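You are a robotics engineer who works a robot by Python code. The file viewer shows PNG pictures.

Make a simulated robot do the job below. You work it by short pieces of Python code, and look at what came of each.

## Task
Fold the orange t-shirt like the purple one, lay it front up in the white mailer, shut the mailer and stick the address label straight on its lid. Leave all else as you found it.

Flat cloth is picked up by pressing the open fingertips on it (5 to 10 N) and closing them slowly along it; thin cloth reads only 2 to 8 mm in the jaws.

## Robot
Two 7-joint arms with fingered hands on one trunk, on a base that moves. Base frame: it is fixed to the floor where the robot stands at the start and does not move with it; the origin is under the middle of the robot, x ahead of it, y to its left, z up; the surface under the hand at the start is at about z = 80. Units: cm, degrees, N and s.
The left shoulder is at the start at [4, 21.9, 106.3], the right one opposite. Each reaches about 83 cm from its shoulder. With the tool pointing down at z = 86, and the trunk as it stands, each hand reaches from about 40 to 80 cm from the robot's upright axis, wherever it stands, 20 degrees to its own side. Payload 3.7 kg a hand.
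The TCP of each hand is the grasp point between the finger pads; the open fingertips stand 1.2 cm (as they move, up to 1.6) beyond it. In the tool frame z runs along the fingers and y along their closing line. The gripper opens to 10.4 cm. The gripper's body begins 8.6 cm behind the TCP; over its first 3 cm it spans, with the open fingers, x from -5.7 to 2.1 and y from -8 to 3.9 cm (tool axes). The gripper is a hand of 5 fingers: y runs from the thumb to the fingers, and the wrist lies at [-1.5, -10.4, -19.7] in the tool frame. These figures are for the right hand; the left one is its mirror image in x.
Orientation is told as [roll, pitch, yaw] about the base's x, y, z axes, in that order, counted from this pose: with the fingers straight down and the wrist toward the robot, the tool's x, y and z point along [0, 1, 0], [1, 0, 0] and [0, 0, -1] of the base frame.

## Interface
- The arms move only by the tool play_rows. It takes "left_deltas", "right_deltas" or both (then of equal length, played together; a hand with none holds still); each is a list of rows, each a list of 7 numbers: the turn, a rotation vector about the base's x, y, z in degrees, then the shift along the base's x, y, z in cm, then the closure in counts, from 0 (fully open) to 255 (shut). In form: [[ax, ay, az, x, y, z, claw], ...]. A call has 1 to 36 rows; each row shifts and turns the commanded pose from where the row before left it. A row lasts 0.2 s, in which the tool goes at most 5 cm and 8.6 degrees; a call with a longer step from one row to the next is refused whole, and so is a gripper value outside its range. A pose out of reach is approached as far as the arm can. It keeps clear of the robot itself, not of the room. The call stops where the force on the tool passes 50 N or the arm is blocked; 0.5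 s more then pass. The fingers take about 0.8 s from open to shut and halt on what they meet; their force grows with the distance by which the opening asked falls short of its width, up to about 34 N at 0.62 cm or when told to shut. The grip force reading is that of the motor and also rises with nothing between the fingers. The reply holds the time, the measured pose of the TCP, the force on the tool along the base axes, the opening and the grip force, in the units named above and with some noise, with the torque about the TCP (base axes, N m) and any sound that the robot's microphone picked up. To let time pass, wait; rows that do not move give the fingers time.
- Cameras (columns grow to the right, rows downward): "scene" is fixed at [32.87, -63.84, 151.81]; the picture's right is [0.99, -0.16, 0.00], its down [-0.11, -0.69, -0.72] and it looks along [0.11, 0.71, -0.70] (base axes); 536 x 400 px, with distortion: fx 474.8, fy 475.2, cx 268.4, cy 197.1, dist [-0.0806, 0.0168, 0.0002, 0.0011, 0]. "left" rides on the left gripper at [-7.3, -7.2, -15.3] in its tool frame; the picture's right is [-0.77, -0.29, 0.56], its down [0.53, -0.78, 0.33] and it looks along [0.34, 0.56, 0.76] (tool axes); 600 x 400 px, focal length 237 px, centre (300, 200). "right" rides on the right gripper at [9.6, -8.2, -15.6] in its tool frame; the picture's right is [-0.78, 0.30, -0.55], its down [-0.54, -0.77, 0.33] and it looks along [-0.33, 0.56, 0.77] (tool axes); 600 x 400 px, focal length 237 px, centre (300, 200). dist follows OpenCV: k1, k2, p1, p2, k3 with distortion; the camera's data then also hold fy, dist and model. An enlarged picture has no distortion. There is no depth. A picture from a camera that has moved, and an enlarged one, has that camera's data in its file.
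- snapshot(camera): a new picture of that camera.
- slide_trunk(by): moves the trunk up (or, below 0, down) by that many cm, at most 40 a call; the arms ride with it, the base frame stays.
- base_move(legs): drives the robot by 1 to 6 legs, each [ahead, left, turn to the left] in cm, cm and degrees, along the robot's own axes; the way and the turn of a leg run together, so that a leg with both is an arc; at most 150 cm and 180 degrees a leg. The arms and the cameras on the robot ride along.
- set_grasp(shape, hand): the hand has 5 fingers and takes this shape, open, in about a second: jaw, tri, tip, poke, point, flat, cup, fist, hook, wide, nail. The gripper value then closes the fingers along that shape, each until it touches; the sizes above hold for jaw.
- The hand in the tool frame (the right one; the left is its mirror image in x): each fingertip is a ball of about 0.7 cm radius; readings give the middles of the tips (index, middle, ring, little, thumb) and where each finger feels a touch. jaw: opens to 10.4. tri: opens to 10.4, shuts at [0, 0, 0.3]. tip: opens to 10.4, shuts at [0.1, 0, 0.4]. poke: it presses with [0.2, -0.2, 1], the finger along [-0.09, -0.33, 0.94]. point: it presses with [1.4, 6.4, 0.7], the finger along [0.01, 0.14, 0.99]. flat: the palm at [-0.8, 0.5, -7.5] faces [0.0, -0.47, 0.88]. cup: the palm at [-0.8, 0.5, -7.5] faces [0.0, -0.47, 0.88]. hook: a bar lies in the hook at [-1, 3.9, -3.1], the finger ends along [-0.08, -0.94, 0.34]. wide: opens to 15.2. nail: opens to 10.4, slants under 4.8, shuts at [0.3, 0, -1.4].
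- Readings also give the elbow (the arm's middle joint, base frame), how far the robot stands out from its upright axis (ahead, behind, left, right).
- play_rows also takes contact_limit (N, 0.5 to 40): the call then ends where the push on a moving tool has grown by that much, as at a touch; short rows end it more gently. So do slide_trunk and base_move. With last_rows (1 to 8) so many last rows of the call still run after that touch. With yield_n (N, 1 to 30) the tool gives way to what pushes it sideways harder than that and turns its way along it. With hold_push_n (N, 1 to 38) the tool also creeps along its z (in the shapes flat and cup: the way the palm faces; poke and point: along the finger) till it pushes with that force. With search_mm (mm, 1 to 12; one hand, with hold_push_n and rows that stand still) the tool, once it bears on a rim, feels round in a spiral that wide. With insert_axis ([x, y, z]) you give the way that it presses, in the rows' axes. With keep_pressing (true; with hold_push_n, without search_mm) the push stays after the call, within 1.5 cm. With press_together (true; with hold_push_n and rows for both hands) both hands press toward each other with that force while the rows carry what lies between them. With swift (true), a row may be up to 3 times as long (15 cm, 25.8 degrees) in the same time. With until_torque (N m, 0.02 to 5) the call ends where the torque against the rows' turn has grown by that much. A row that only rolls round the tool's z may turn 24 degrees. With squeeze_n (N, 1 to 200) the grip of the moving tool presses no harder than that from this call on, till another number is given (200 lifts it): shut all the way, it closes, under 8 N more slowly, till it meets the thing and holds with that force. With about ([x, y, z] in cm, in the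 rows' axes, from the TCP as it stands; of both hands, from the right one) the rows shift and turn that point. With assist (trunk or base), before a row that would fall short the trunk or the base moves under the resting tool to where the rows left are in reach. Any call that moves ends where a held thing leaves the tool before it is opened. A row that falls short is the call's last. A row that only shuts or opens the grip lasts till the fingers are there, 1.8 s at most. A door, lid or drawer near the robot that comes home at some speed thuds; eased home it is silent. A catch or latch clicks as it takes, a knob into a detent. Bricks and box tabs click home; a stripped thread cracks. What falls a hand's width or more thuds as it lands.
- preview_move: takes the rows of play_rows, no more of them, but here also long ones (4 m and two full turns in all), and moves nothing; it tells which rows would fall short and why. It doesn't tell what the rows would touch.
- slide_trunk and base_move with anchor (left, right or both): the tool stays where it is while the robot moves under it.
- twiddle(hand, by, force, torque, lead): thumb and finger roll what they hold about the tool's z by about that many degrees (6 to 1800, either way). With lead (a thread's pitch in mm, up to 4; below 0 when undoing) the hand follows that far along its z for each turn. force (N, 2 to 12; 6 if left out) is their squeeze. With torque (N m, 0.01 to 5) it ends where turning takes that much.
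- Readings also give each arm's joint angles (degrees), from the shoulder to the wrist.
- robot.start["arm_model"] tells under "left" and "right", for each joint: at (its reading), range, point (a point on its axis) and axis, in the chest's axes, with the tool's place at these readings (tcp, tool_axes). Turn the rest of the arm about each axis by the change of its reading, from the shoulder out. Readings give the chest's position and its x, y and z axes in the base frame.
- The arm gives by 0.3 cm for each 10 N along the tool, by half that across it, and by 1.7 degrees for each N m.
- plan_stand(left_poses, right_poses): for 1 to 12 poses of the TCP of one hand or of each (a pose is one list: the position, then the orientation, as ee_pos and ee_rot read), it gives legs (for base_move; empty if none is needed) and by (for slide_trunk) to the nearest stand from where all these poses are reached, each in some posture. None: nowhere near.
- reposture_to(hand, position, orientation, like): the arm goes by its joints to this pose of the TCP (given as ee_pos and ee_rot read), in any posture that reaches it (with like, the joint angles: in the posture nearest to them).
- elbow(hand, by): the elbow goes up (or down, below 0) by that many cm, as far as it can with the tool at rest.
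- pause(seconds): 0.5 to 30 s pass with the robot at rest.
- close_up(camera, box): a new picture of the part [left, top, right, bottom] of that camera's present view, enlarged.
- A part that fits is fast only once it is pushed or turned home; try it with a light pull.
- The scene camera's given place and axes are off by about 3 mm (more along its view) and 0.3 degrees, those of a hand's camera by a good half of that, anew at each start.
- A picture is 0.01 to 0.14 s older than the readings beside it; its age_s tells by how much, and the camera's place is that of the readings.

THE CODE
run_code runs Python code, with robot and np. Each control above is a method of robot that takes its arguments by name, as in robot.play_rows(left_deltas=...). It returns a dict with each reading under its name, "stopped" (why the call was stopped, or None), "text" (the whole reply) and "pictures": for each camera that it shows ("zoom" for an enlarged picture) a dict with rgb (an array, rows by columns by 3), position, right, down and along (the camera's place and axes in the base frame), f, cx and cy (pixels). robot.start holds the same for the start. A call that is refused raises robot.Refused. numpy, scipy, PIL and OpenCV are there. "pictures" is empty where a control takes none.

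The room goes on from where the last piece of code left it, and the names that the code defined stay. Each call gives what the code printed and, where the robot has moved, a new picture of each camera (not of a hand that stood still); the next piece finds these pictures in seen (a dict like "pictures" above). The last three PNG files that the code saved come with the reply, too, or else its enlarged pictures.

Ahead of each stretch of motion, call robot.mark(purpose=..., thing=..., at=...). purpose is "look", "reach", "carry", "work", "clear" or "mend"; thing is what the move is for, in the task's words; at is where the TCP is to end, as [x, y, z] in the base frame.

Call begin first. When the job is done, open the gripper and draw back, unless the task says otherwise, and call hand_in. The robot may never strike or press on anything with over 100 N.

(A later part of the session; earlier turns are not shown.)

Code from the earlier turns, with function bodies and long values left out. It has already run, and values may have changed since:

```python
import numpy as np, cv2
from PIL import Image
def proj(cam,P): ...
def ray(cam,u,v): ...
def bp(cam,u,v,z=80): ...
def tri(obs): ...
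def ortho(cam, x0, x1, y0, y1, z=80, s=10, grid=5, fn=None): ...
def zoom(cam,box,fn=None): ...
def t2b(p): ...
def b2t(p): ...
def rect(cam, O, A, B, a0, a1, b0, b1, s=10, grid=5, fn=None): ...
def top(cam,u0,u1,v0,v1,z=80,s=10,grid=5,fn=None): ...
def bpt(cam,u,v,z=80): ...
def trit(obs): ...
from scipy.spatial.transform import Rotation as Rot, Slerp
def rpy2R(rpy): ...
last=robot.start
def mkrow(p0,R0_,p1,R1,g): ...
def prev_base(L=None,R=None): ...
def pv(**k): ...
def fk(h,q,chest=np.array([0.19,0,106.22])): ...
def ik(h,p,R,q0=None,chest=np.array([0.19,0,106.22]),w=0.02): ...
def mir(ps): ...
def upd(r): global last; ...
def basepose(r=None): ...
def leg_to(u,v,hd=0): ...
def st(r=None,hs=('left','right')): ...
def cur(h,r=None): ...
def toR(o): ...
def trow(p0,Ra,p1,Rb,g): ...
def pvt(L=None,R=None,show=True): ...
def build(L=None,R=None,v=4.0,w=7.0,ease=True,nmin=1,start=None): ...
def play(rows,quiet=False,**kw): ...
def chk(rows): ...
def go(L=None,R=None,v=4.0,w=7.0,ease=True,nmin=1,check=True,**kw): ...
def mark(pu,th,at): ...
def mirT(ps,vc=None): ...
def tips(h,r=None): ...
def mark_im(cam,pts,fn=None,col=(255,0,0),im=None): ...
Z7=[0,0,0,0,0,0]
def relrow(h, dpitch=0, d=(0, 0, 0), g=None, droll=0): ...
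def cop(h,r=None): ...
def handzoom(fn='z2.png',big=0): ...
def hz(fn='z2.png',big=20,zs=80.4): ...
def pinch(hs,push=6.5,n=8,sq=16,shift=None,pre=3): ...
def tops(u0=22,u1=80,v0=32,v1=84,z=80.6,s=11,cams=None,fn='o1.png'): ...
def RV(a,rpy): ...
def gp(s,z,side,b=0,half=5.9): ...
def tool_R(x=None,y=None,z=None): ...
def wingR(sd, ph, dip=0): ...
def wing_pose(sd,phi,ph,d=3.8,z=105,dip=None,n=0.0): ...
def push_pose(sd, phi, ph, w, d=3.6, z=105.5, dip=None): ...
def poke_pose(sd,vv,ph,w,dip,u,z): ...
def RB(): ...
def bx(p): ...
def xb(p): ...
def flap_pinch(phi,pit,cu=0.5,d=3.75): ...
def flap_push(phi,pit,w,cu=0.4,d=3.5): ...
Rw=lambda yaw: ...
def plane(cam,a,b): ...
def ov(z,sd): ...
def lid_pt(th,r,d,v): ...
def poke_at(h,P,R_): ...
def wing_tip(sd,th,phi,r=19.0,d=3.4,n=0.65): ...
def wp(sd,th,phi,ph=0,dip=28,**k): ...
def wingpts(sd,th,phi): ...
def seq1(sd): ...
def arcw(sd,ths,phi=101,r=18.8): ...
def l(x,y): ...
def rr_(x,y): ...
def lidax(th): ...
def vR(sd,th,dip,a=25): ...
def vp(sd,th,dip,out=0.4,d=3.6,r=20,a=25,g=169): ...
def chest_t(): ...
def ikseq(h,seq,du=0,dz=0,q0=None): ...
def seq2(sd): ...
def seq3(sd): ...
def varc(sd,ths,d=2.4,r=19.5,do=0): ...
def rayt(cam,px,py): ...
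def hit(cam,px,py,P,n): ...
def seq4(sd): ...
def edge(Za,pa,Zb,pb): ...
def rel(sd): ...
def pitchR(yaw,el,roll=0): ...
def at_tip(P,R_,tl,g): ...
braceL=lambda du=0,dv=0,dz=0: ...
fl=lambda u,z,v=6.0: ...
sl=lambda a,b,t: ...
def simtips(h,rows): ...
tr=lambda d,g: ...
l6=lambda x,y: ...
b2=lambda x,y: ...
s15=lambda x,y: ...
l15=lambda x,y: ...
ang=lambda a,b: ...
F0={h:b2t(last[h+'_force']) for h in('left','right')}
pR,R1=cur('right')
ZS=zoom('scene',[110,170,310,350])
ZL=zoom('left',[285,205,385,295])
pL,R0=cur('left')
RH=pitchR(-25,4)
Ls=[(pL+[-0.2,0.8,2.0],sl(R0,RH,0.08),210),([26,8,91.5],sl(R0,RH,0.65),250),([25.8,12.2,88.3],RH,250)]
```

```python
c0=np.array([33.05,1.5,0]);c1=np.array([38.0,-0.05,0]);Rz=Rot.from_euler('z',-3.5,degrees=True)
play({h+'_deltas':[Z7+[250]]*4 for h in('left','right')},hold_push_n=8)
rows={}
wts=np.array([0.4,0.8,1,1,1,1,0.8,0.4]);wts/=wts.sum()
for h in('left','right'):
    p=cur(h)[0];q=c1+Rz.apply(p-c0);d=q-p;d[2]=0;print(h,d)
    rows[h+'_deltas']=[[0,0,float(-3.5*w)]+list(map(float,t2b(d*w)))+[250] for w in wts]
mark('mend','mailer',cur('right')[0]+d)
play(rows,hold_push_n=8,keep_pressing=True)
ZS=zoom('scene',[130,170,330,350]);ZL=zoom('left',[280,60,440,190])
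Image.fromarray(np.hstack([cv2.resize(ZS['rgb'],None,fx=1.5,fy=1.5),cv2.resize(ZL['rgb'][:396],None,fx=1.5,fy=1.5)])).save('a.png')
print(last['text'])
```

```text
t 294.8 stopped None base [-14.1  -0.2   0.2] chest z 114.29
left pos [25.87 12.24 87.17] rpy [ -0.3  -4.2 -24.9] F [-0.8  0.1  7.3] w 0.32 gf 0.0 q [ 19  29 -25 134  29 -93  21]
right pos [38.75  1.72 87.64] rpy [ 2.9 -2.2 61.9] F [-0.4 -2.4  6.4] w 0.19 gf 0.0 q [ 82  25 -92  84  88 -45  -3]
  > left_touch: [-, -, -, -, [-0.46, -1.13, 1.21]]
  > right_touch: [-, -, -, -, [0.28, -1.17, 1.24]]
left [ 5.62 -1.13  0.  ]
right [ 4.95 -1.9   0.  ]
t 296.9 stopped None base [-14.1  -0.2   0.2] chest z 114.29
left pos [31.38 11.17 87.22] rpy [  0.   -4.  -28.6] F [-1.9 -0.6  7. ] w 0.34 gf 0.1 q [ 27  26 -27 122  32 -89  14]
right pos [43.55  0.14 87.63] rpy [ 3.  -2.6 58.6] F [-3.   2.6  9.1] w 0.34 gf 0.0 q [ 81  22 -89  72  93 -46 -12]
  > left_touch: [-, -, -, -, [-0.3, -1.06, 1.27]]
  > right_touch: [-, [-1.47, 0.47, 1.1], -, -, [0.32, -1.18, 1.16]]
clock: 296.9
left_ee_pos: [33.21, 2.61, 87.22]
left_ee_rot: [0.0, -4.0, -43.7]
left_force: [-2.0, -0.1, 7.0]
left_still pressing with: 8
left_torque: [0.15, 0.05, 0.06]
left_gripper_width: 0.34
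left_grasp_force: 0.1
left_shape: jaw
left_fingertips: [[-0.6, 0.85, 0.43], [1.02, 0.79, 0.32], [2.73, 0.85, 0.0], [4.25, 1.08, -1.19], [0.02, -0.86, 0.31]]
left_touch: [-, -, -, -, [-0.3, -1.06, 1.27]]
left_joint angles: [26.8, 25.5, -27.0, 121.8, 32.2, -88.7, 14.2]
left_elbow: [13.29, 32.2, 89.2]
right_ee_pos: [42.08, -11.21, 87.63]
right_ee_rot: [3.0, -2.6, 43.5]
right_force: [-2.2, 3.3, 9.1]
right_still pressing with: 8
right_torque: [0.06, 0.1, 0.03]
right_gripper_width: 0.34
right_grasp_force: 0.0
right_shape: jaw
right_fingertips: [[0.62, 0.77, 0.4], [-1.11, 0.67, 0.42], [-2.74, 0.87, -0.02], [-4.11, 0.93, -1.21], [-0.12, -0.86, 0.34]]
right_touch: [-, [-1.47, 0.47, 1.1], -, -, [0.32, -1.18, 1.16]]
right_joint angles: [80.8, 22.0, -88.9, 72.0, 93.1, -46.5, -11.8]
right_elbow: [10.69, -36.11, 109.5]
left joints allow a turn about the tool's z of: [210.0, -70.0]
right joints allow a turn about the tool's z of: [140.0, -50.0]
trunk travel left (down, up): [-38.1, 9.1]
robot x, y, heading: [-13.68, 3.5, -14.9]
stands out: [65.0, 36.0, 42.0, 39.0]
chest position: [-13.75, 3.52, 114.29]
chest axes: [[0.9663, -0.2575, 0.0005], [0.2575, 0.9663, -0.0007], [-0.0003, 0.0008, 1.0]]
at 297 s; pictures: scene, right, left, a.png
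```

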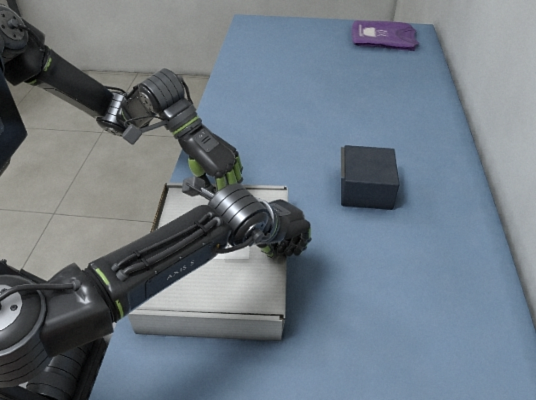

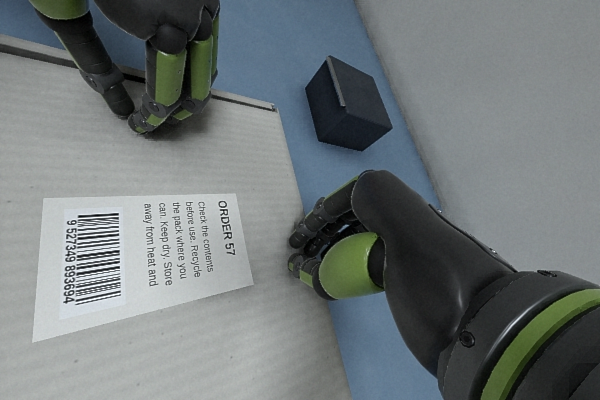

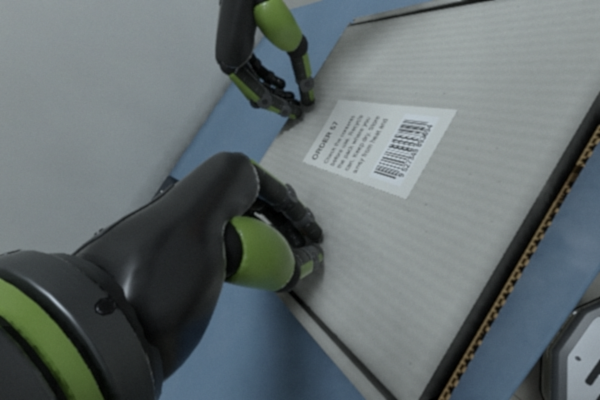

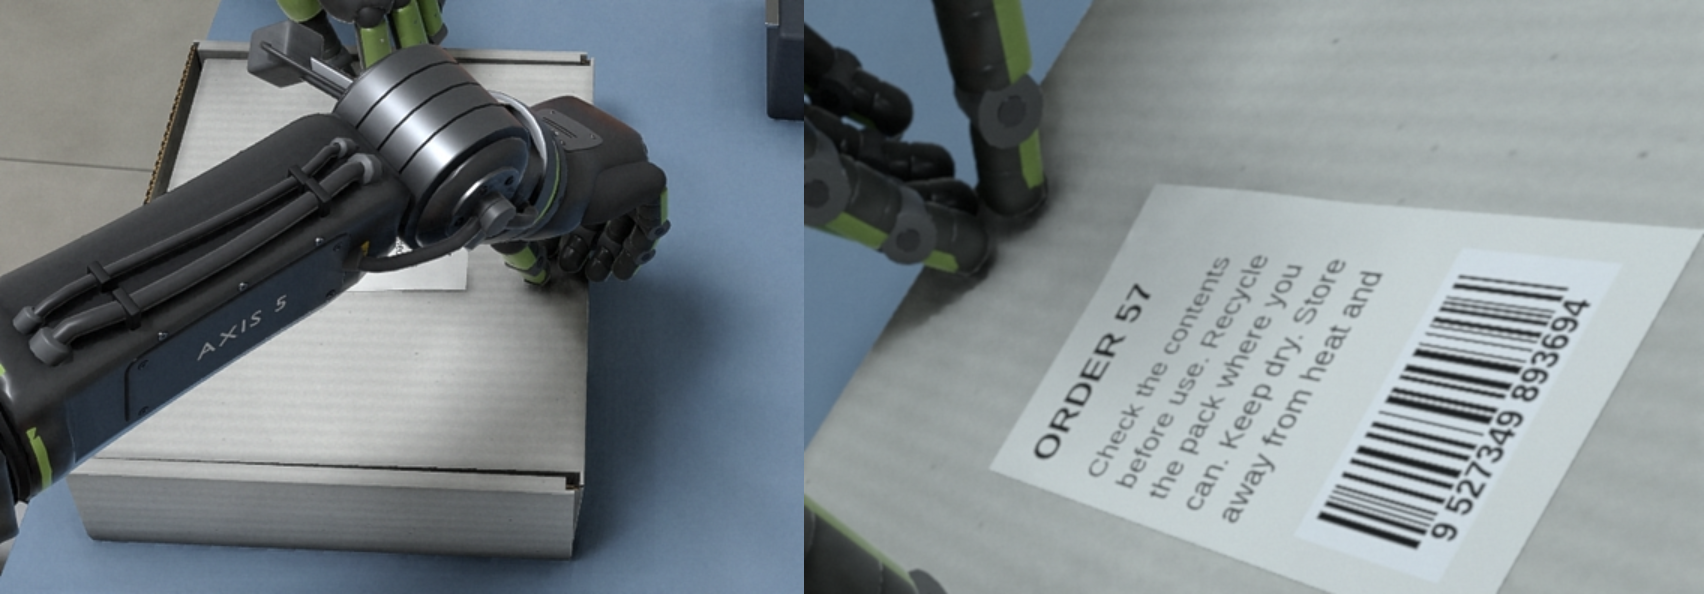

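```python
print('box',[bpt(*s15(*p),86.25).round(2) for p in((193,42),(586,52),(578,489),(71,472))])
pL,R0=cur('left');pR,R1=cur('right');RQ=pitchR(-40,35)
th_=lambda u,z=84.5,v=5.2: at_tip([u,v,z],RQ,[0,-3.1,0.3],135)
Ls=[(pL+[-0.6,-0.2,2.0],R0,240),([24.5,6.5,91.5],sl(R0,RQ,0.65),170),th_(18.5,87.8),th_(18.6)]
Rs_=[(pR+[0,0,1.6],R1,250)]*4
rows=build(Ls,Rs_,v=2.5);print(chk(rows));pvt(L=Ls+[th_(24.8)])
T=simtips('left',rows['left_deltas']);print(T[:,4].round(1));print(T[:,:4,2].min(1).round(1))
ikseq('left',Ls+[th_(24.8)])
```

```text
box [array([19.78, 16.1 , 86.25]), array([44.46, 17.76, 86.25]), array([ 46.5 , -13.15,  86.25]), array([ 21.94, -14.79,  86.25])]
(False, 'left hand would fall short: row 7 (row 7: joint 4 at its end (1 is at the shoulder); short by 2.7 cm and 5.0 degrees; another posture of the arm reaches the last pose; with assist the robot looks for a place from which the rows are in reach)')
left hand would fall short: row 3 (row 3: joint 4 at its end (1 is at the shoulder); short by 2.7 cm and 6.0 degrees; another posture of the arm reaches the last pose; with assist the robot looks for a place from which the rows are in reach)
--
[[30.5 11.5 88. ]
 [29.5 11.3 89.2]
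 [27.7 10.4 89.9]
 [25.5  9.2 90.3]
 [23.3  7.9 90.3]
 [21.2  6.7 89.8]
 [19.   5.5 88.7]
 [18.5  5.2 87.3]
 [18.5  5.2 85.5]
 [18.6  5.2 84.5]]
[88.  89.4 90.4 91.3 92.  92.1 91.7 90.8 88.9 88. ]
left [30.8 11.  89.2] [ 29.  25. -26. 124.  33. -92.  16.] 0.01 0.0 elbow [ 5.3 34.4 89.8]
left [24.5  6.5 91.5] [ 11.  27. -25. 142.  26. -73.  14.] 0.04 0.3 elbow [-3.2 35.6 86.7]
left [20.3  3.7 89.8] [ -6.  29. -28. 144.  18. -49.   8.] 0.43 0.8 elbow [-11.6  36.4  86.2]
left [20.4  3.7 86.5] [-11.  29. -29. 140.  15. -43.   7.] 0.01 0.1 elbow [-13.8  36.5  86.4]
left [26.6  3.7 86.5] [  1.  28. -29. 131.  22. -43.   6.] 0.02 0.1 elbow [-7.9 36.  86.1]
at 297 s; pictures: scene
```

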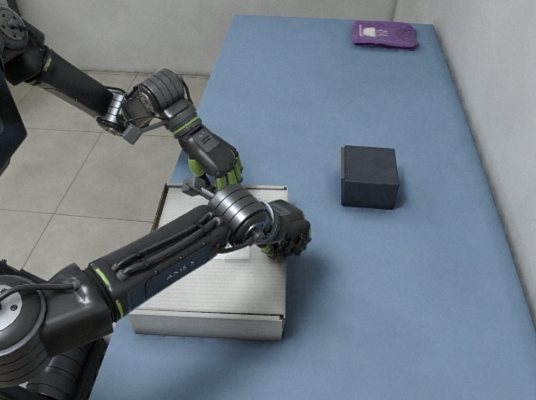

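```python
RQ=pitchR(-58,42)
Ls=[(pL+[-0.6,-0.2,2.0],R0,240),([24.5,6.0,91.0],sl(R0,RQ,0.7),170),th_(18.4,87.6),th_(18.5)]
rows=build(Ls,Rs_,v=2.5);ok,t=chk(rows);print(t);pvt(L=Ls+[th_(24.8)])
T=simtips('left',rows['left_deltas']);print(T[:,4].round(1));print(T[:,:4,2].min(1).round(1))
if ok:
    mark('mend','mailer',Ls[-1][0])
    play(rows)
    if last['stopped']: print('STOPPED')
    print(tips('left').round(1),tips('right').round(1),b2t(last['left_elbow']))
```

```text
every row is in reach
every row is in reach
--
[[30.4 11.5 88.1]
 [29.5 11.3 89.1]
 [28.3 10.7 89.6]
 [27.   9.8 89.8]
 [25.5  8.8 89.8]
 [24.   7.8 89.7]
 [22.1  6.9 89.3]
 [19.5  5.6 88.5]
 [18.4  5.2 87.4]
 [18.4  5.2 85.6]
 [18.5  5.2 84.5]]
[88.1 89.3 90.  90.6 91.2 91.6 92.  91.9 91.5 89.7 88.6]
t 300.2 stopped None base [-14.1  -0.2   0.2] chest z 114.32
left pos [19.74  3.26 86.51] rpy [ -0.2 -41.9 -57.8] F [ 0.6 -0.6  0. ] w 4.73 gf 0.1 q [ -8  39 -26 132  62 -28 -30]
right pos [43.71 -0.11 88.57] rpy [ 2.9 -2.2 58.5] F [ 0.7 -0.2 -0.7] w 0.06 gf 0.0 q [ 82  22 -88  73  93 -48 -11]
[[20.6  0.8 88.3]
 [22.1  1.6 88.3]
 [23.4  2.7 88.7]
 [24.3  4.1 89.7]
 [18.6  5.1 84.2]] [[43.6  0.9 88.2]
 [45.1  0.2 88.2]
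 [46.5 -0.8 88.5]
 [47.7 -1.5 89.6]
 [43.4 -0.9 88.2]] [-11.87  40.92  89.2 ]
at 300 s; pictures: scene, right, left
```

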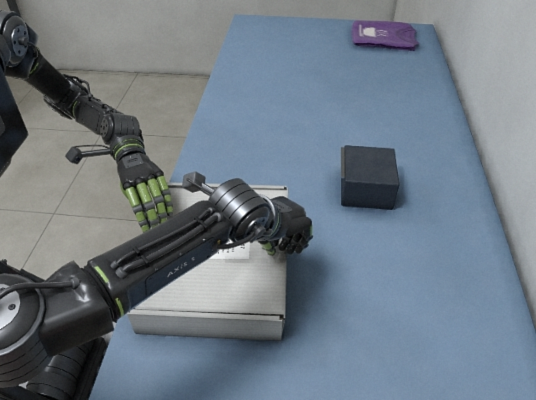

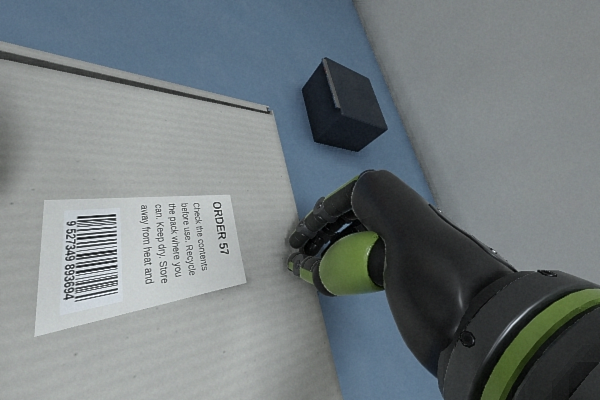

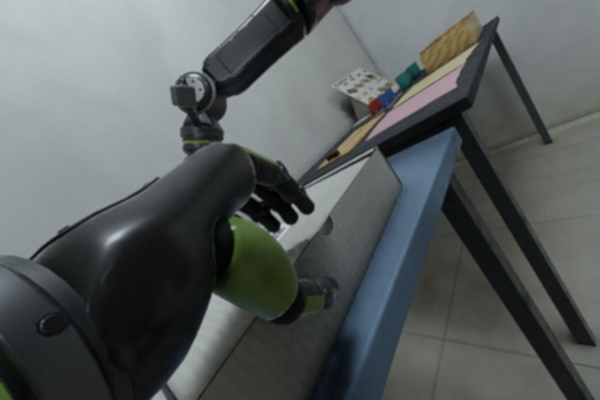

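```python
mark('mend','mailer',th_(24.7,v=4.7)[0])
go(L=[th_(24.7,v=4.7)],v=0.8)
ZS=zoom('scene',[130,170,330,350])
Image.fromarray(cv2.resize(ZS['rgb'],None,fx=1.5,fy=1.5)).save('a.png')
```

```text
t 302.8 stopped None base [-14.1  -0.2   0.2] chest z 114.32
left pos [25.76  2.97 86.79] rpy [ -0.2 -41.9 -57.8] F [-0.5 -1.  -0.7] w 4.9 gf 0.1 q [  5  36 -28 123  68 -31 -32]
  > left_touch: [-, -, -, -, [0.54, -3.05, 0.53]]
at 303 s; pictures: scene, left, a.png
```

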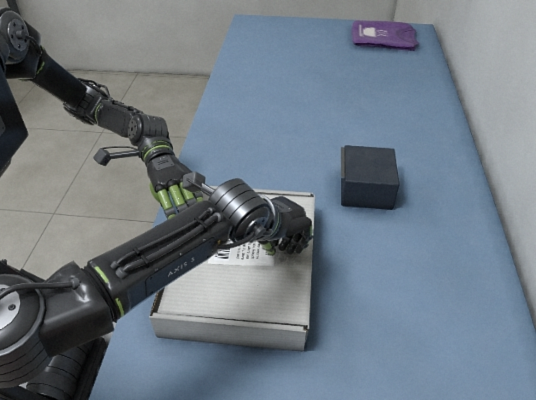

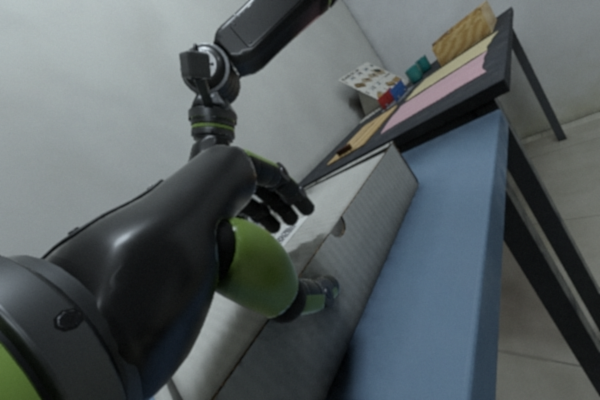

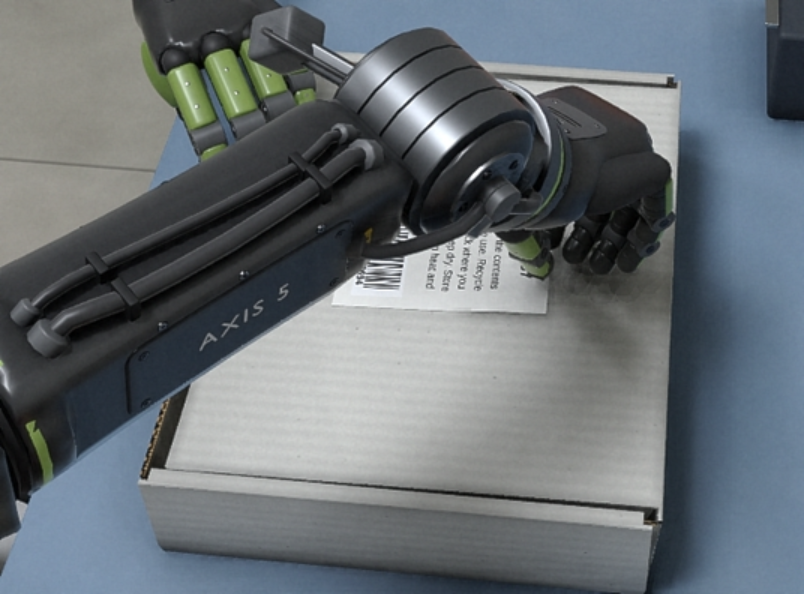

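```python
print('box',[bpt(*s15(*p),86.25).round(2) for p in((673,76),(653,526),(139,481))],'hinge',[bpt(*s15(*p),86.2).round(2) for p in((680,83),(662,520))])
print('label',[bpt(*s15(*p),86.1).round(2) for p in((548,314),(332,303))])
RB2=pitchR(48,8,0)
Rs_=[([50,1.3,88.8],sl(cur('right')[1],RB2,0.7),250),([53.2,1.8,88.0],RB2,250),([53.3,2,85.5],RB2,250)]
print(chk(build(None,Rs_,v=2.2)));ikseq('right',Rs_)
```

```text
box [array([49.95, 16.15, 86.25]), array([ 50.19, -14.75,  86.25]), array([ 25.37, -14.93,  86.25])] hinge [array([50.4 , 15.63, 86.2 ]), array([ 50.6 , -14.36,  86.2 ])]
label [array([44.05, -2.72, 86.1 ]), array([32.49, -3.2 , 86.1 ])]
(True, 'every row is in reach')
right [50.   1.3 88.8] [ 81.  14. -88.  57.  92. -43. -12.] 0.03 0.1 elbow [ 20.7 -28.  109.7]
right [53.2  1.8 88. ] [ 80.   9. -86.  46.  93. -41. -16.] 0.04 0.2 elbow [ 21.1 -25.  109. ]
right [53.3  2.  85.5] [ 77.   7. -86.  42.  93. -39. -20.] 0.02 0.1 elbow [ 20.9 -24.  107.7]
at 303 s; pictures: scene
```

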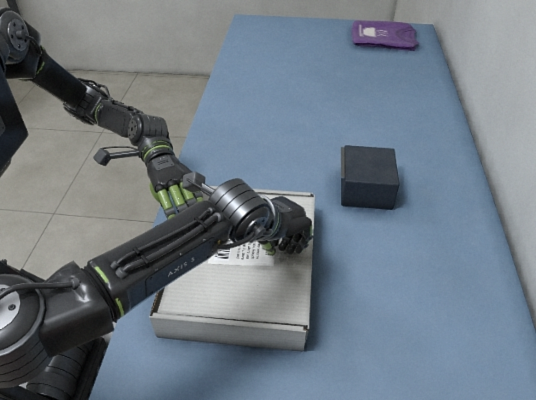

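```python
mark('mend','mailer lid',[51.5,2,85.5])
go(R=Rs_,v=2.2)
F0={h:b2t(last[h+'_force']) for h in('left','right')}
play({'right_deltas':[tr([-0.3,0,0],250)]*8},contact_limit=5)
for h in F0: print(h,(b2t(last[h+'_force'])-F0[h]).round(1),cur(h)[0])
ZS=zoom('scene',[130,170,330,350])
Image.fromarray(cv2.resize(ZS['rgb'],None,fx=1.5,fy=1.5)).save('a.png')
```

```text
t 305.1 stopped None base [-14.1  -0.2   0.2] chest z 114.29
right pos [53.31  2.03 85.47] rpy [-0.2 -7.8 47.8] F [ 0.8 -0.2 -0.5] w 0.06 gf 0.1 q [ 78   8 -86  44  93 -39 -18]
  > left_touch: [-, -, -, -, [0.66, -3.06, 0.63]]
t 307.0 stopped stopped in row 7 (right hand): the force on the tool changed by as much as was asked; the commanded pose now lies on the row's line, as far along as the tool got base [-14.1  -0.2   0.2] chest z 114.29
right pos [51.94  1.95 85.69] rpy [-0.1 -7.8 47.8] F [4.3 0.3 2.2] w 0.27 gf 0.1 q [ 78  11 -88  51  89 -38 -12]
  > left_touch: [-, -, -, -, [0.38, -3.29, 0.83]]
  > right_touch: [-, -, -, -, [0.45, -1.99, -1.06]]
left [-3.6  1.2  1.6] [25.59  3.01 86.83]
right [3.5 0.5 2.7] [51.94  1.95 85.69]
at 307 s; pictures: scene, right, a.png
```

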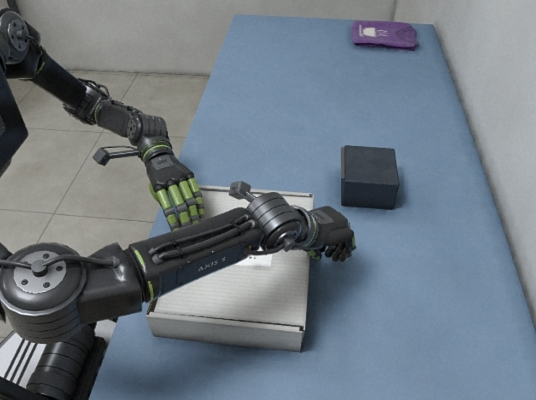

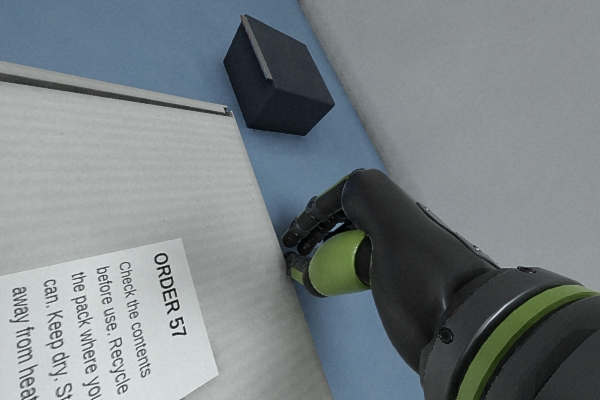

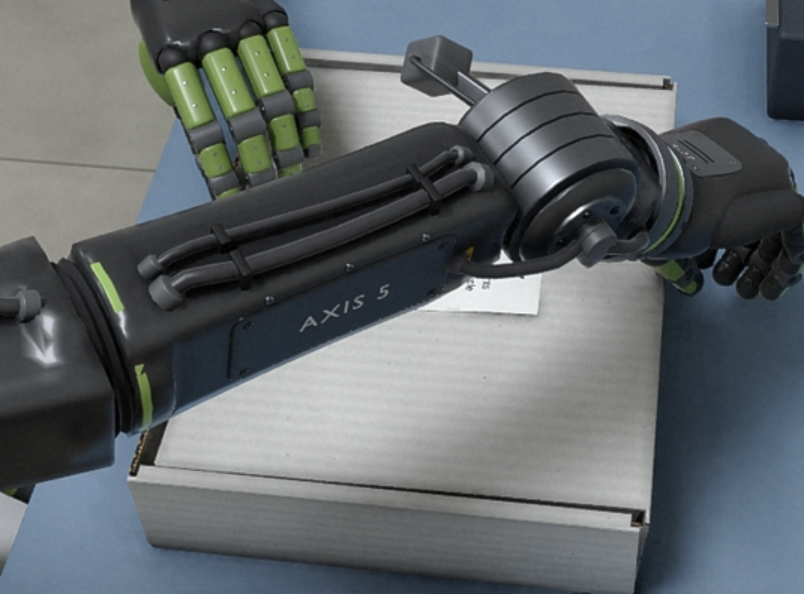

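```python
mark('mend','mailer lid',[50.7,2,85.5])
play({'right_deltas':[tr([-0.2,0,0],250)]*7},contact_limit=7)
for h in F0: print(h,(b2t(last[h+'_force'])-F0[h]).round(1),cur(h)[0])
ZS=zoom('scene',[130,170,330,350]);ZL=zoom('left',[300,120,440,260])
Image.fromarray(np.hstack([cv2.resize(ZS['rgb'],None,fx=1.5,fy=1.5),cv2.resize(ZL['rgb'][:396],None,fx=1.5,fy=1.5)])).save('a.png')
```

```text
t 308.9 stopped None base [-14.1  -0.2   0.2] chest z 114.29
right pos [50.81  1.84 85.74] rpy [-0.2 -7.9 47.9] F [10.7 -1.4  2.6] w 0.15 gf 0.0 q [ 79  13 -89  56  86 -38  -7]
  > left_touch: [-, -, -, -, [0.36, -3.47, 0.92]]
  > right_touch: [-, -, -, -, [0.36, -1.9, -0.95]]
left [-8.9  1.8  1.2] [25.42  2.98 86.78]
right [ 9.9 -1.1  3.1] [50.81  1.84 85.74]
at 309 s; pictures: scene, right, a.png
```

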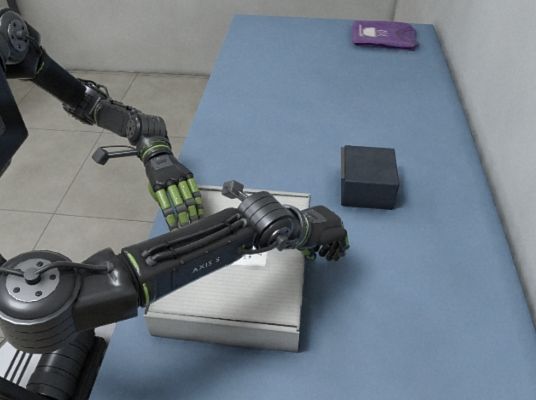

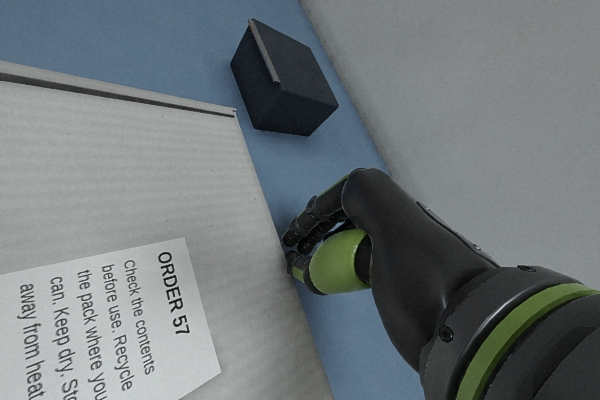

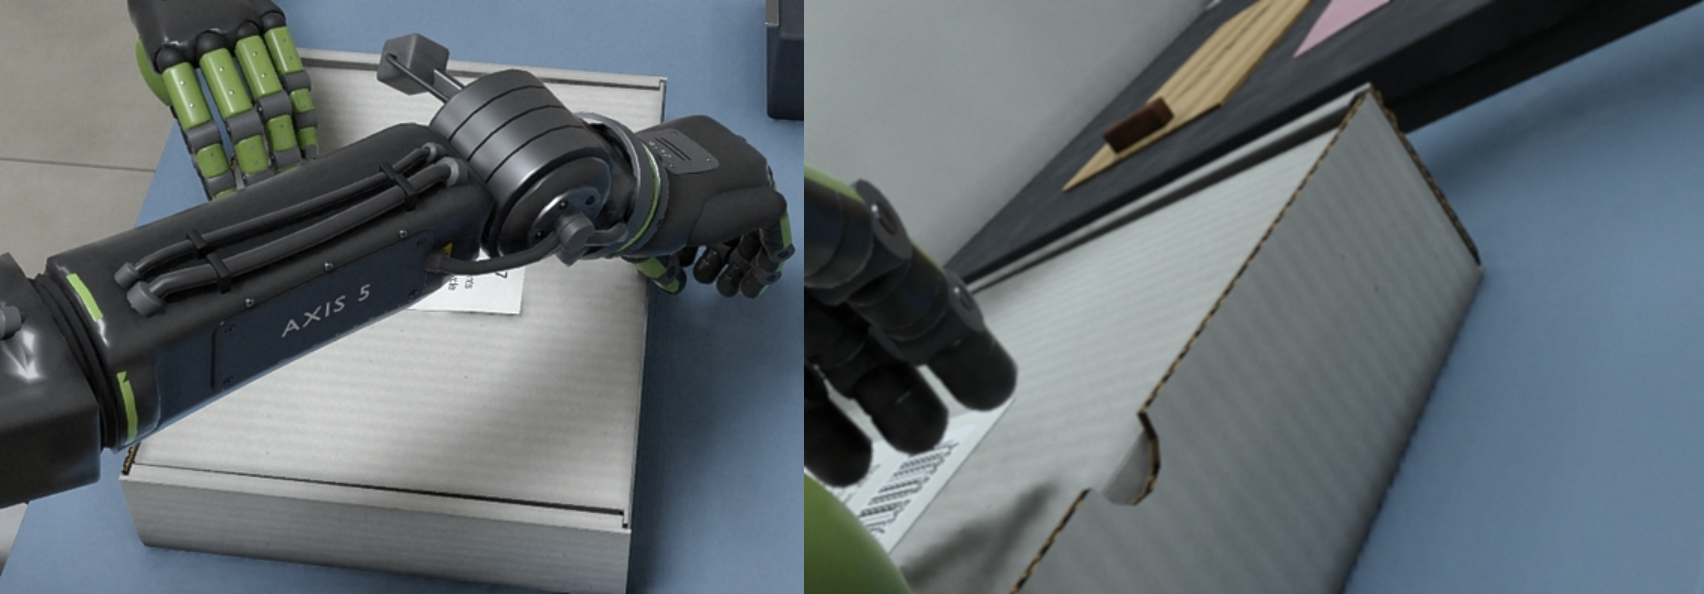

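```python
pR,R1=cur('right');RP=pitchR(62,0,3)
mark('reach','address label',[41.8,1.3,88.0])
go(R=[(pR+[1.3,0,0.3],R1,250),([52.0,1.9,88.6],R1,250),([46,1.5,89.2],sl(R1,RP,0.7),250),([41.8,1.3,88.0],RP,250)],v=2.2)
print(last['stopped'])
if not last['stopped']:
    F0={h:b2t(last[h+'_force']) for h in('left','right')}
    mark('work','address label',[33.1,1.0,87.4])
    play({'right_deltas':[Z7+[250]]*3+[tr([-d,-0.03*d,0],250) for d in(0.5,1,1.1,1.1,1.1,1.1,1.1,1.1,0.6)]},hold_push_n=7)
    for h in F0: print(h,(b2t(last[h+'_force'])-F0[h]).round(1),cur(h)[0])
ZR=zoom('right',[200,170,400,330])
Image.fromarray(ZR['rgb']).save('a.png')
```

```text
t 311.2 stopped stopped in row 9 (right hand): the force on the tool passed its limit at 51 N (the readings are from after the stop); the commanded pose is now the measured one base [-14.1  -0.2   0.2] chest z 114.27
right pos [45.41 -0.07 89.74] rpy [-0.6 -2.7 59.1] F [28.1 -5.1  4.3] w 0.0 gf 0.0 q [ 82  21 -87  70  91 -49 -13]
  > left_touch: [-, -, -, -, [-0.37, -3.72, 0.45]]
  > right_touch: [[1.08, 0.69, 0.69], -, -, -, [0.16, -1.58, 0.51]]
stopped in row 9 (right hand): the force on the tool passed its limit at 51 N (the readings are from after the stop); the commanded pose is now the measured one
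at 312 s; hardest force stop 51 N; pictures: scene, right, left, a.png
```

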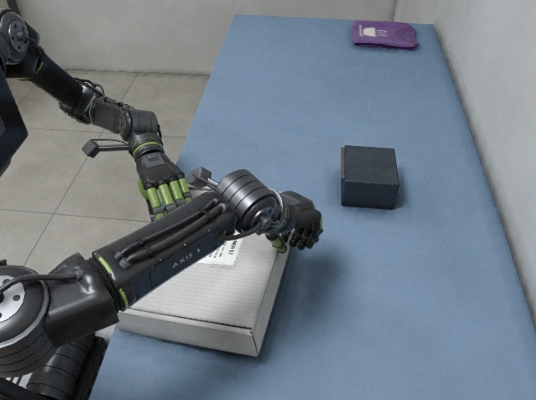

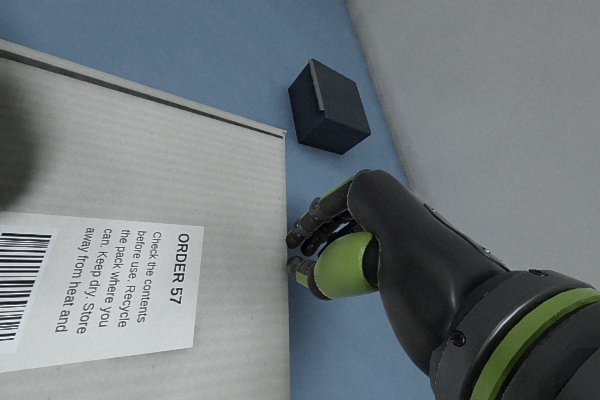

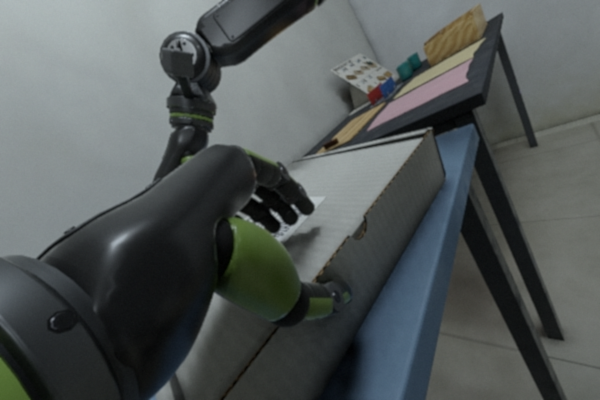

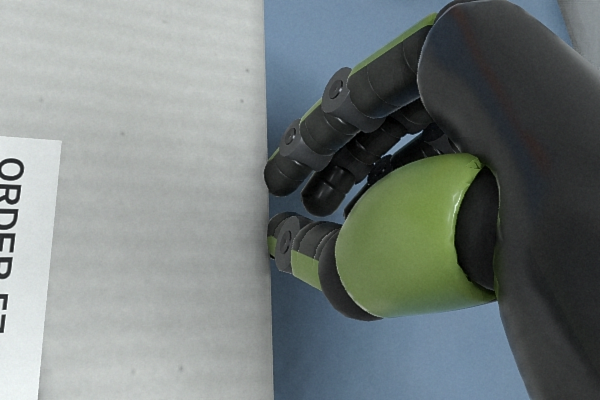

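```python
print(last['text'])
for h in F0: print(h,b2t(last[h+'_force']).round(1),cur(h)[0]);print(tips(h).round(1))
S5=dict(seen)
ZS=zoom('scene',[105,170,335,370]);ZL=zoom('left',[200,110,480,400])
Image.fromarray(np.hstack([cv2.resize(ZS['rgb'],None,fx=1.5,fy=1.5),cv2.resize(ZL['rgb'][:396],None,fx=1.5,fy=1.5)])).save('a.png')
```

```text
clock: 311.2
left_ee_pos: [23.09, -3.09, 86.95]
left_ee_rot: [-6.5, -38.3, -69.0]
left_force: [-26.0, 13.4, 1.5]
left_torque: [0.44, 0.72, 0.42]
left_gripper_width: 5.49
left_grasp_force: 0.1
left_shape: jaw
left_fingertips: [[-0.59, 3.07, 0.36], [1.11, 3.19, 0.4], [2.78, 3.28, 0.02], [4.31, 3.4, -1.2], [-0.83, -4.01, 0.25]]
left_touch: [-, -, -, -, [-0.37, -3.72, 0.45]]
left_joint angles: [2.0, 36.7, -26.5, 127.7, 63.1, -36.1, -22.2]
left_elbow: [3.09, 40.47, 88.49]
right_ee_pos: [43.82, -11.9, 89.74]
right_ee_rot: [-0.6, -2.7, 44.0]
right_force: [25.8, -12.2, 4.3]
right_torque: [-0.23, -0.11, 0.07]
right_gripper_width: 0.0
right_grasp_force: 0.0
right_shape: jaw
right_fingertips: [[0.69, 0.74, 0.36], [-1.11, 0.96, 0.38], [-2.74, 0.87, -0.02], [-4.11, 0.93, -1.21], [-0.32, -1.01, 0.48]]
right_touch: [[1.08, 0.69, 0.69], -, -, -, [0.16, -1.58, 0.51]]
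right_joint angles: [82.3, 20.8, -86.8, 70.1, 90.7, -48.8, -12.9]
right_elbow: [11.21, -35.58, 110.4]
right joints allow a turn about the tool's z of: [140.0, -50.0]
trunk travel left (down, up): [-38.1, 9.1]
robot x, y, heading: [-13.69, 3.51, -14.9]
stands out: [66.0, 36.0, 48.0, 38.0]
chest position: [-13.59, 3.48, 114.27]
chest axes: [[0.9663, -0.2574, -0.0011], [0.2574, 0.9663, -0.0007], [0.0013, 0.0004, 1.0]]
stops so far: 1, the hardest at 51 N
stopped in row 9 (right hand): the force on the tool passed its limit at 51 N (the readings are from after the stop); the commanded pose is now the measured one
left [-28.6   6.2   1.5] [23.1   3.03 86.95]
[[24.1  0.6 88.6]
 [25.6  1.4 88.5]
 [27.   2.4 88.7]
 [28.   3.8 89.6]
 [20.6  5.  84.3]]
right [28.1 -5.1  4.3] [45.41 -0.07 89.74]
[[45.2  0.9 89.4]
 [46.9  0.2 89.4]
 [48.2 -0.7 89.8]
 [49.4 -1.4 91. ]
 [45.2 -1.1 89.2]]
at 312 s; pictures: a.png
```

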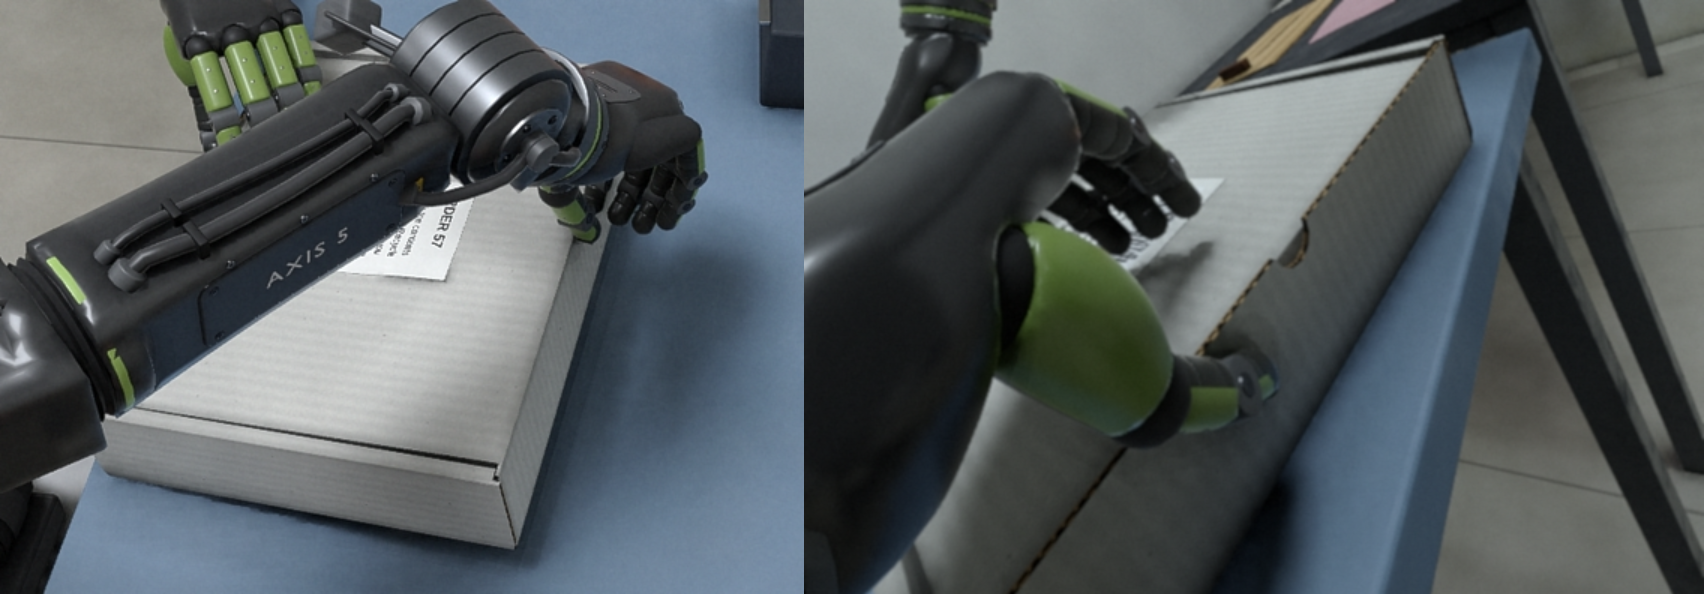

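```python
FRb=bpt(*s15(100,468),80);c,d=rayt(*s15(516,548))
ts=np.linspace(50,100,5001);P=c+ts[:,None]*d;e=np.abs(np.linalg.norm(P-FRb,axis=1)-24.85);print(FRb,[P[i].round(1) for i in range(1,5000) if e[i]<e[i-1] and e[i]<=e[i+1] and e[i]<0.05])
pR,R1=cur('right')
mark('mend','mailer',pR+[6.9,1.6,-3.7])
wpR=[(pR+[2.4,0.7,-1.2],R1,250),(pR+[4.6,1.5,-3.5],sl(R1,RB2,0.3),250),(pR+[7.0,1.7,-3.7],sl(R1,RB2,0.6),250)]
go(R=wpR,v=0.7)
for h in F0: print(h,b2t(last[h+'_force']).round(1),cur(h)[0]);print(tips(h).round(1))
print(last['text'][-300:])
ZS=zoom('scene',[125,170,345,370]);ZR=zoom('right',[200,170,400,330])
Image.fromarray(np.hstack([cv2.resize(ZS['rgb'],None,fx=1.5,fy=1.5),cv2.resize(ZR['rgb'][:396],None,fx=1.5,fy=1.5)])).save('a.png')
```

```text
[ 18.28 -14.24  80.  ] [array([ 42.9, -17.3,  81.3]), array([ 42.3, -13.4,  73.7])]
t 315.5 stopped None base [-14.1  -0.2   0.2] chest z 114.31
right pos [51.34  2.14 85.59] rpy [ 1.  -5.2 53.1] F [ 0.   0.2 -0.3] w 0.27 gf 0.0 q [ 77   8 -83  45  94 -45 -23]
left [ 0.3 -0.8 -0.4] [24.15  2.93 87.08]
[[25.1  0.5 88.8]
 [26.6  1.3 88.8]
 [27.9  2.3 89. ]
 [28.9  3.7 90. ]
 [22.9  4.8 84.7]]
right [ 0.   0.2 -0.3] [51.34  2.14 85.59]
[[51.3  3.2 85.3]
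 [52.7  2.1 85.2]
 [54.   1.2 85.6]
 [55.1  0.3 86.8]
 [50.8  1.4 85.2]]
100.0, -20.0]
trunk travel left (down, up): [-38.1, 9.1]
robot x, y, heading: [-13.68, 3.5, -14.9]
stands out: [72.0, 36.0, 48.0, 32.0]
chest position: [-13.5, 3.46, 114.31]
chest axes: [[0.9662, -0.2576, -0.002], [0.2576, 0.9662, -0.0008], [0.0021, 0.0002, 1.0]]
stops so far: 1, the hardest at 51 N
at 316 s; pictures: scene, right, left, a.png
```

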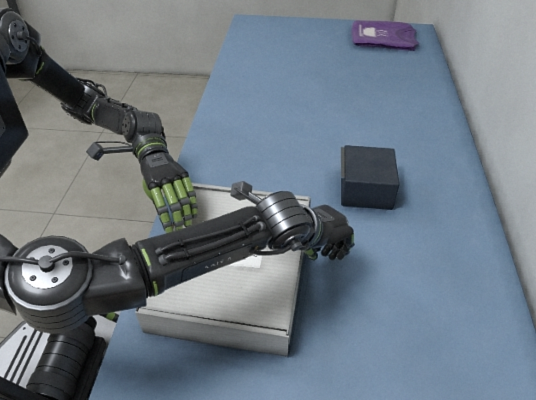

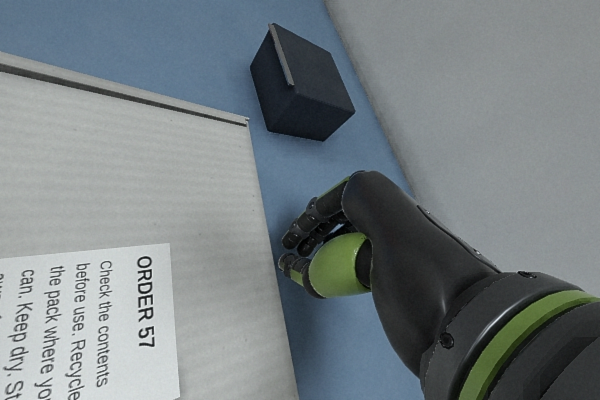

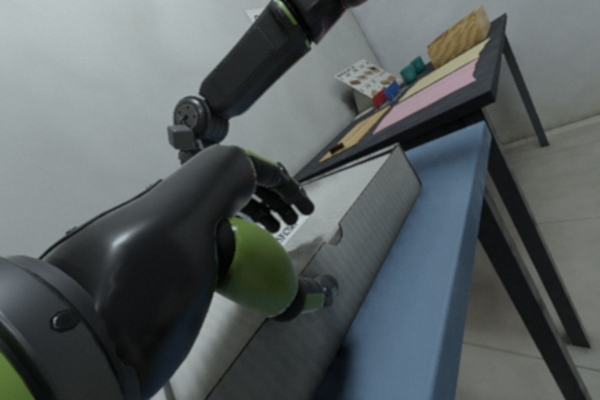

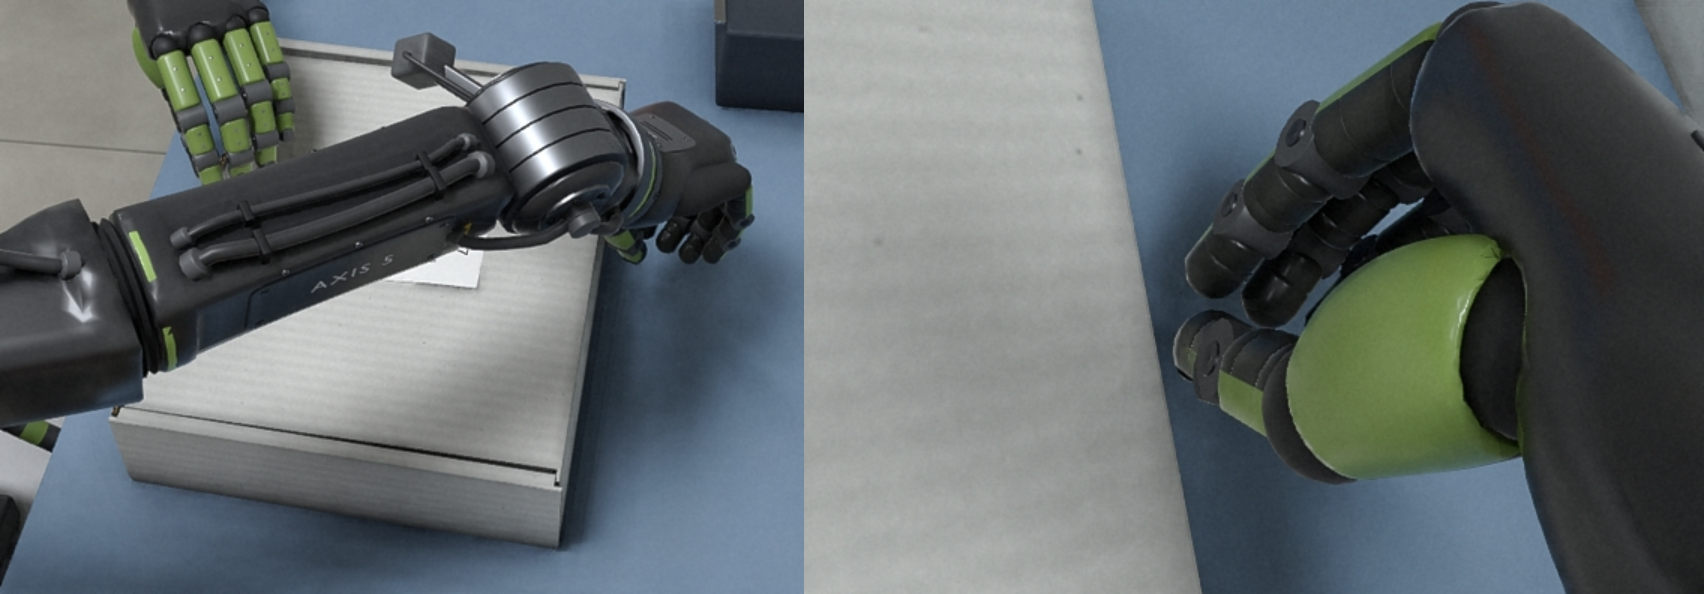

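```python
B_=[bpt(*s15(*p),86.25).round(2) for p in((626,78),(562,490),(109,417))];print(B_,ang(B_[2],B_[1]),ang(B_[1],B_[0])-90)
print('bottom',bpt(*s15(130,480),80),bpt(*s15(558,547),80))
L_=[bpt(*s15(*p),86.1).round(2) for p in((478,288),(385,280))];print(L_,ang(L_[1],L_[0]))
Rc=seen['right'];print([bpt(Rc,*p,86.1).round(2) for p in((170,243),(179,396),(0,253),(248,121),(297,399))])
im=top(Rc,26,54,-8,18,z=86.1,s=25,grid=2,fn='a.png')
```

```text
[array([49.65, 15.15, 86.25]), array([ 47.6 , -16.06,  86.25]), array([ 22.81, -14.28,  86.25])] -4.1 -3.799999999999997
bottom [ 22.84 -14.49  80.  ] [ 47.56 -16.01  80.  ]
[array([41.71, -3.42, 86.1 ]), array([36.16, -3.41, 86.1 ])] -0.1
[array([42.12,  4.05, 86.1 ]), array([41.78, -3.69, 86.1 ]), array([35.58,  4.52, 86.1 ]), array([49.74, 14.97, 86.1 ]), array([48.11, -6.79, 86.1 ])]
at 316 s; pictures: a.png
```

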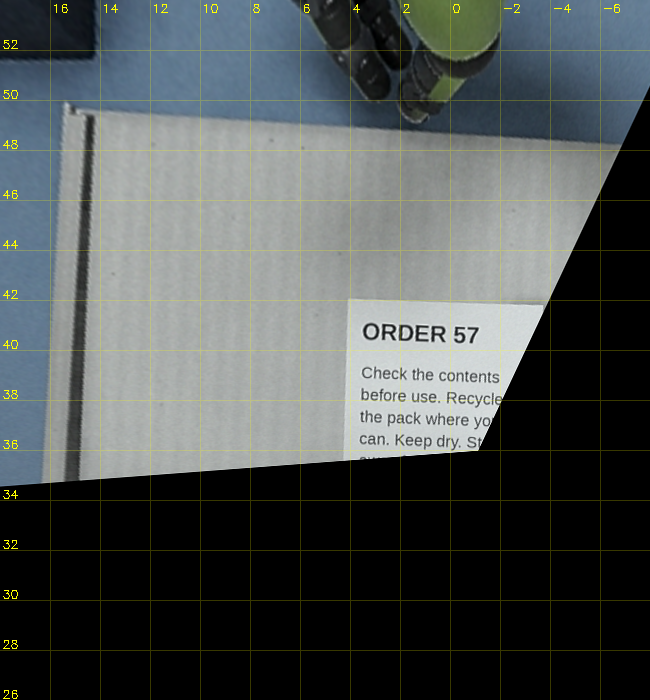

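```python
pR,R1=cur('right')
mark('reach','address label',[41.0,1.0,88.3])
go(R=[(pR+[0.4,0,2.0],R1,250),(pR+[0.1,0,4.2],R1,250),([46,1.5,90.2],sl(R1,RP,0.7),250),([41.0,1.0,88.3],RP,250)],v=2.2)
if not last['stopped']:
    F0={h:b2t(last[h+'_force']) for h in('left','right')}
    mark('work','address label',[32.4,1.35,87.4])
    play({'right_deltas':[Z7+[250]]*4+[tr([-d,0.04*d,0],250) for d in(0.5,1,1.1,1.1,1.1,1.1,1.1,1.0,0.6)]},hold_push_n=6)
    for h in F0: print(h,(b2t(last[h+'_force'])-F0[h]).round(1),cur(h)[0])
ZR=zoom('right',[200,170,400,330])
Image.fromarray(ZR['rgb']).save('a.png')
```

```text
t 317.7 stopped None base [-14.1  -0.2   0.2] chest z 114.4
right pos [40.95  1.05 88.27] rpy [ 2.9 -0.1 62.1] F [ 0.3  0.3 -0.2] w 0.27 gf 0.0 q [ 81  22 -88  77  91 -50  -9]
t 320.8 stopped None base [-14.1  -0.2   0.2] chest z 114.4
right pos [34.46  0.71 88.27] rpy [ 0.4 -1.7 59.7] F [40.3 -3.8  3.7] w 0.42 gf 0.1 q [ 81  30 -90  99  74 -48  13]
  > left_touch: [-, -, -, -, [-1.41, -3.99, 0.32]]
  > right_touch: [-, [-1.57, 3.18, 1.85], -, -, -]
left [-35.2   5.9  10.3] [22.86  2.92 87.27]
right [40.  -4.1  3.9] [34.46  0.71 88.27]
at 321 s; pictures: scene, right, left, a.png
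```

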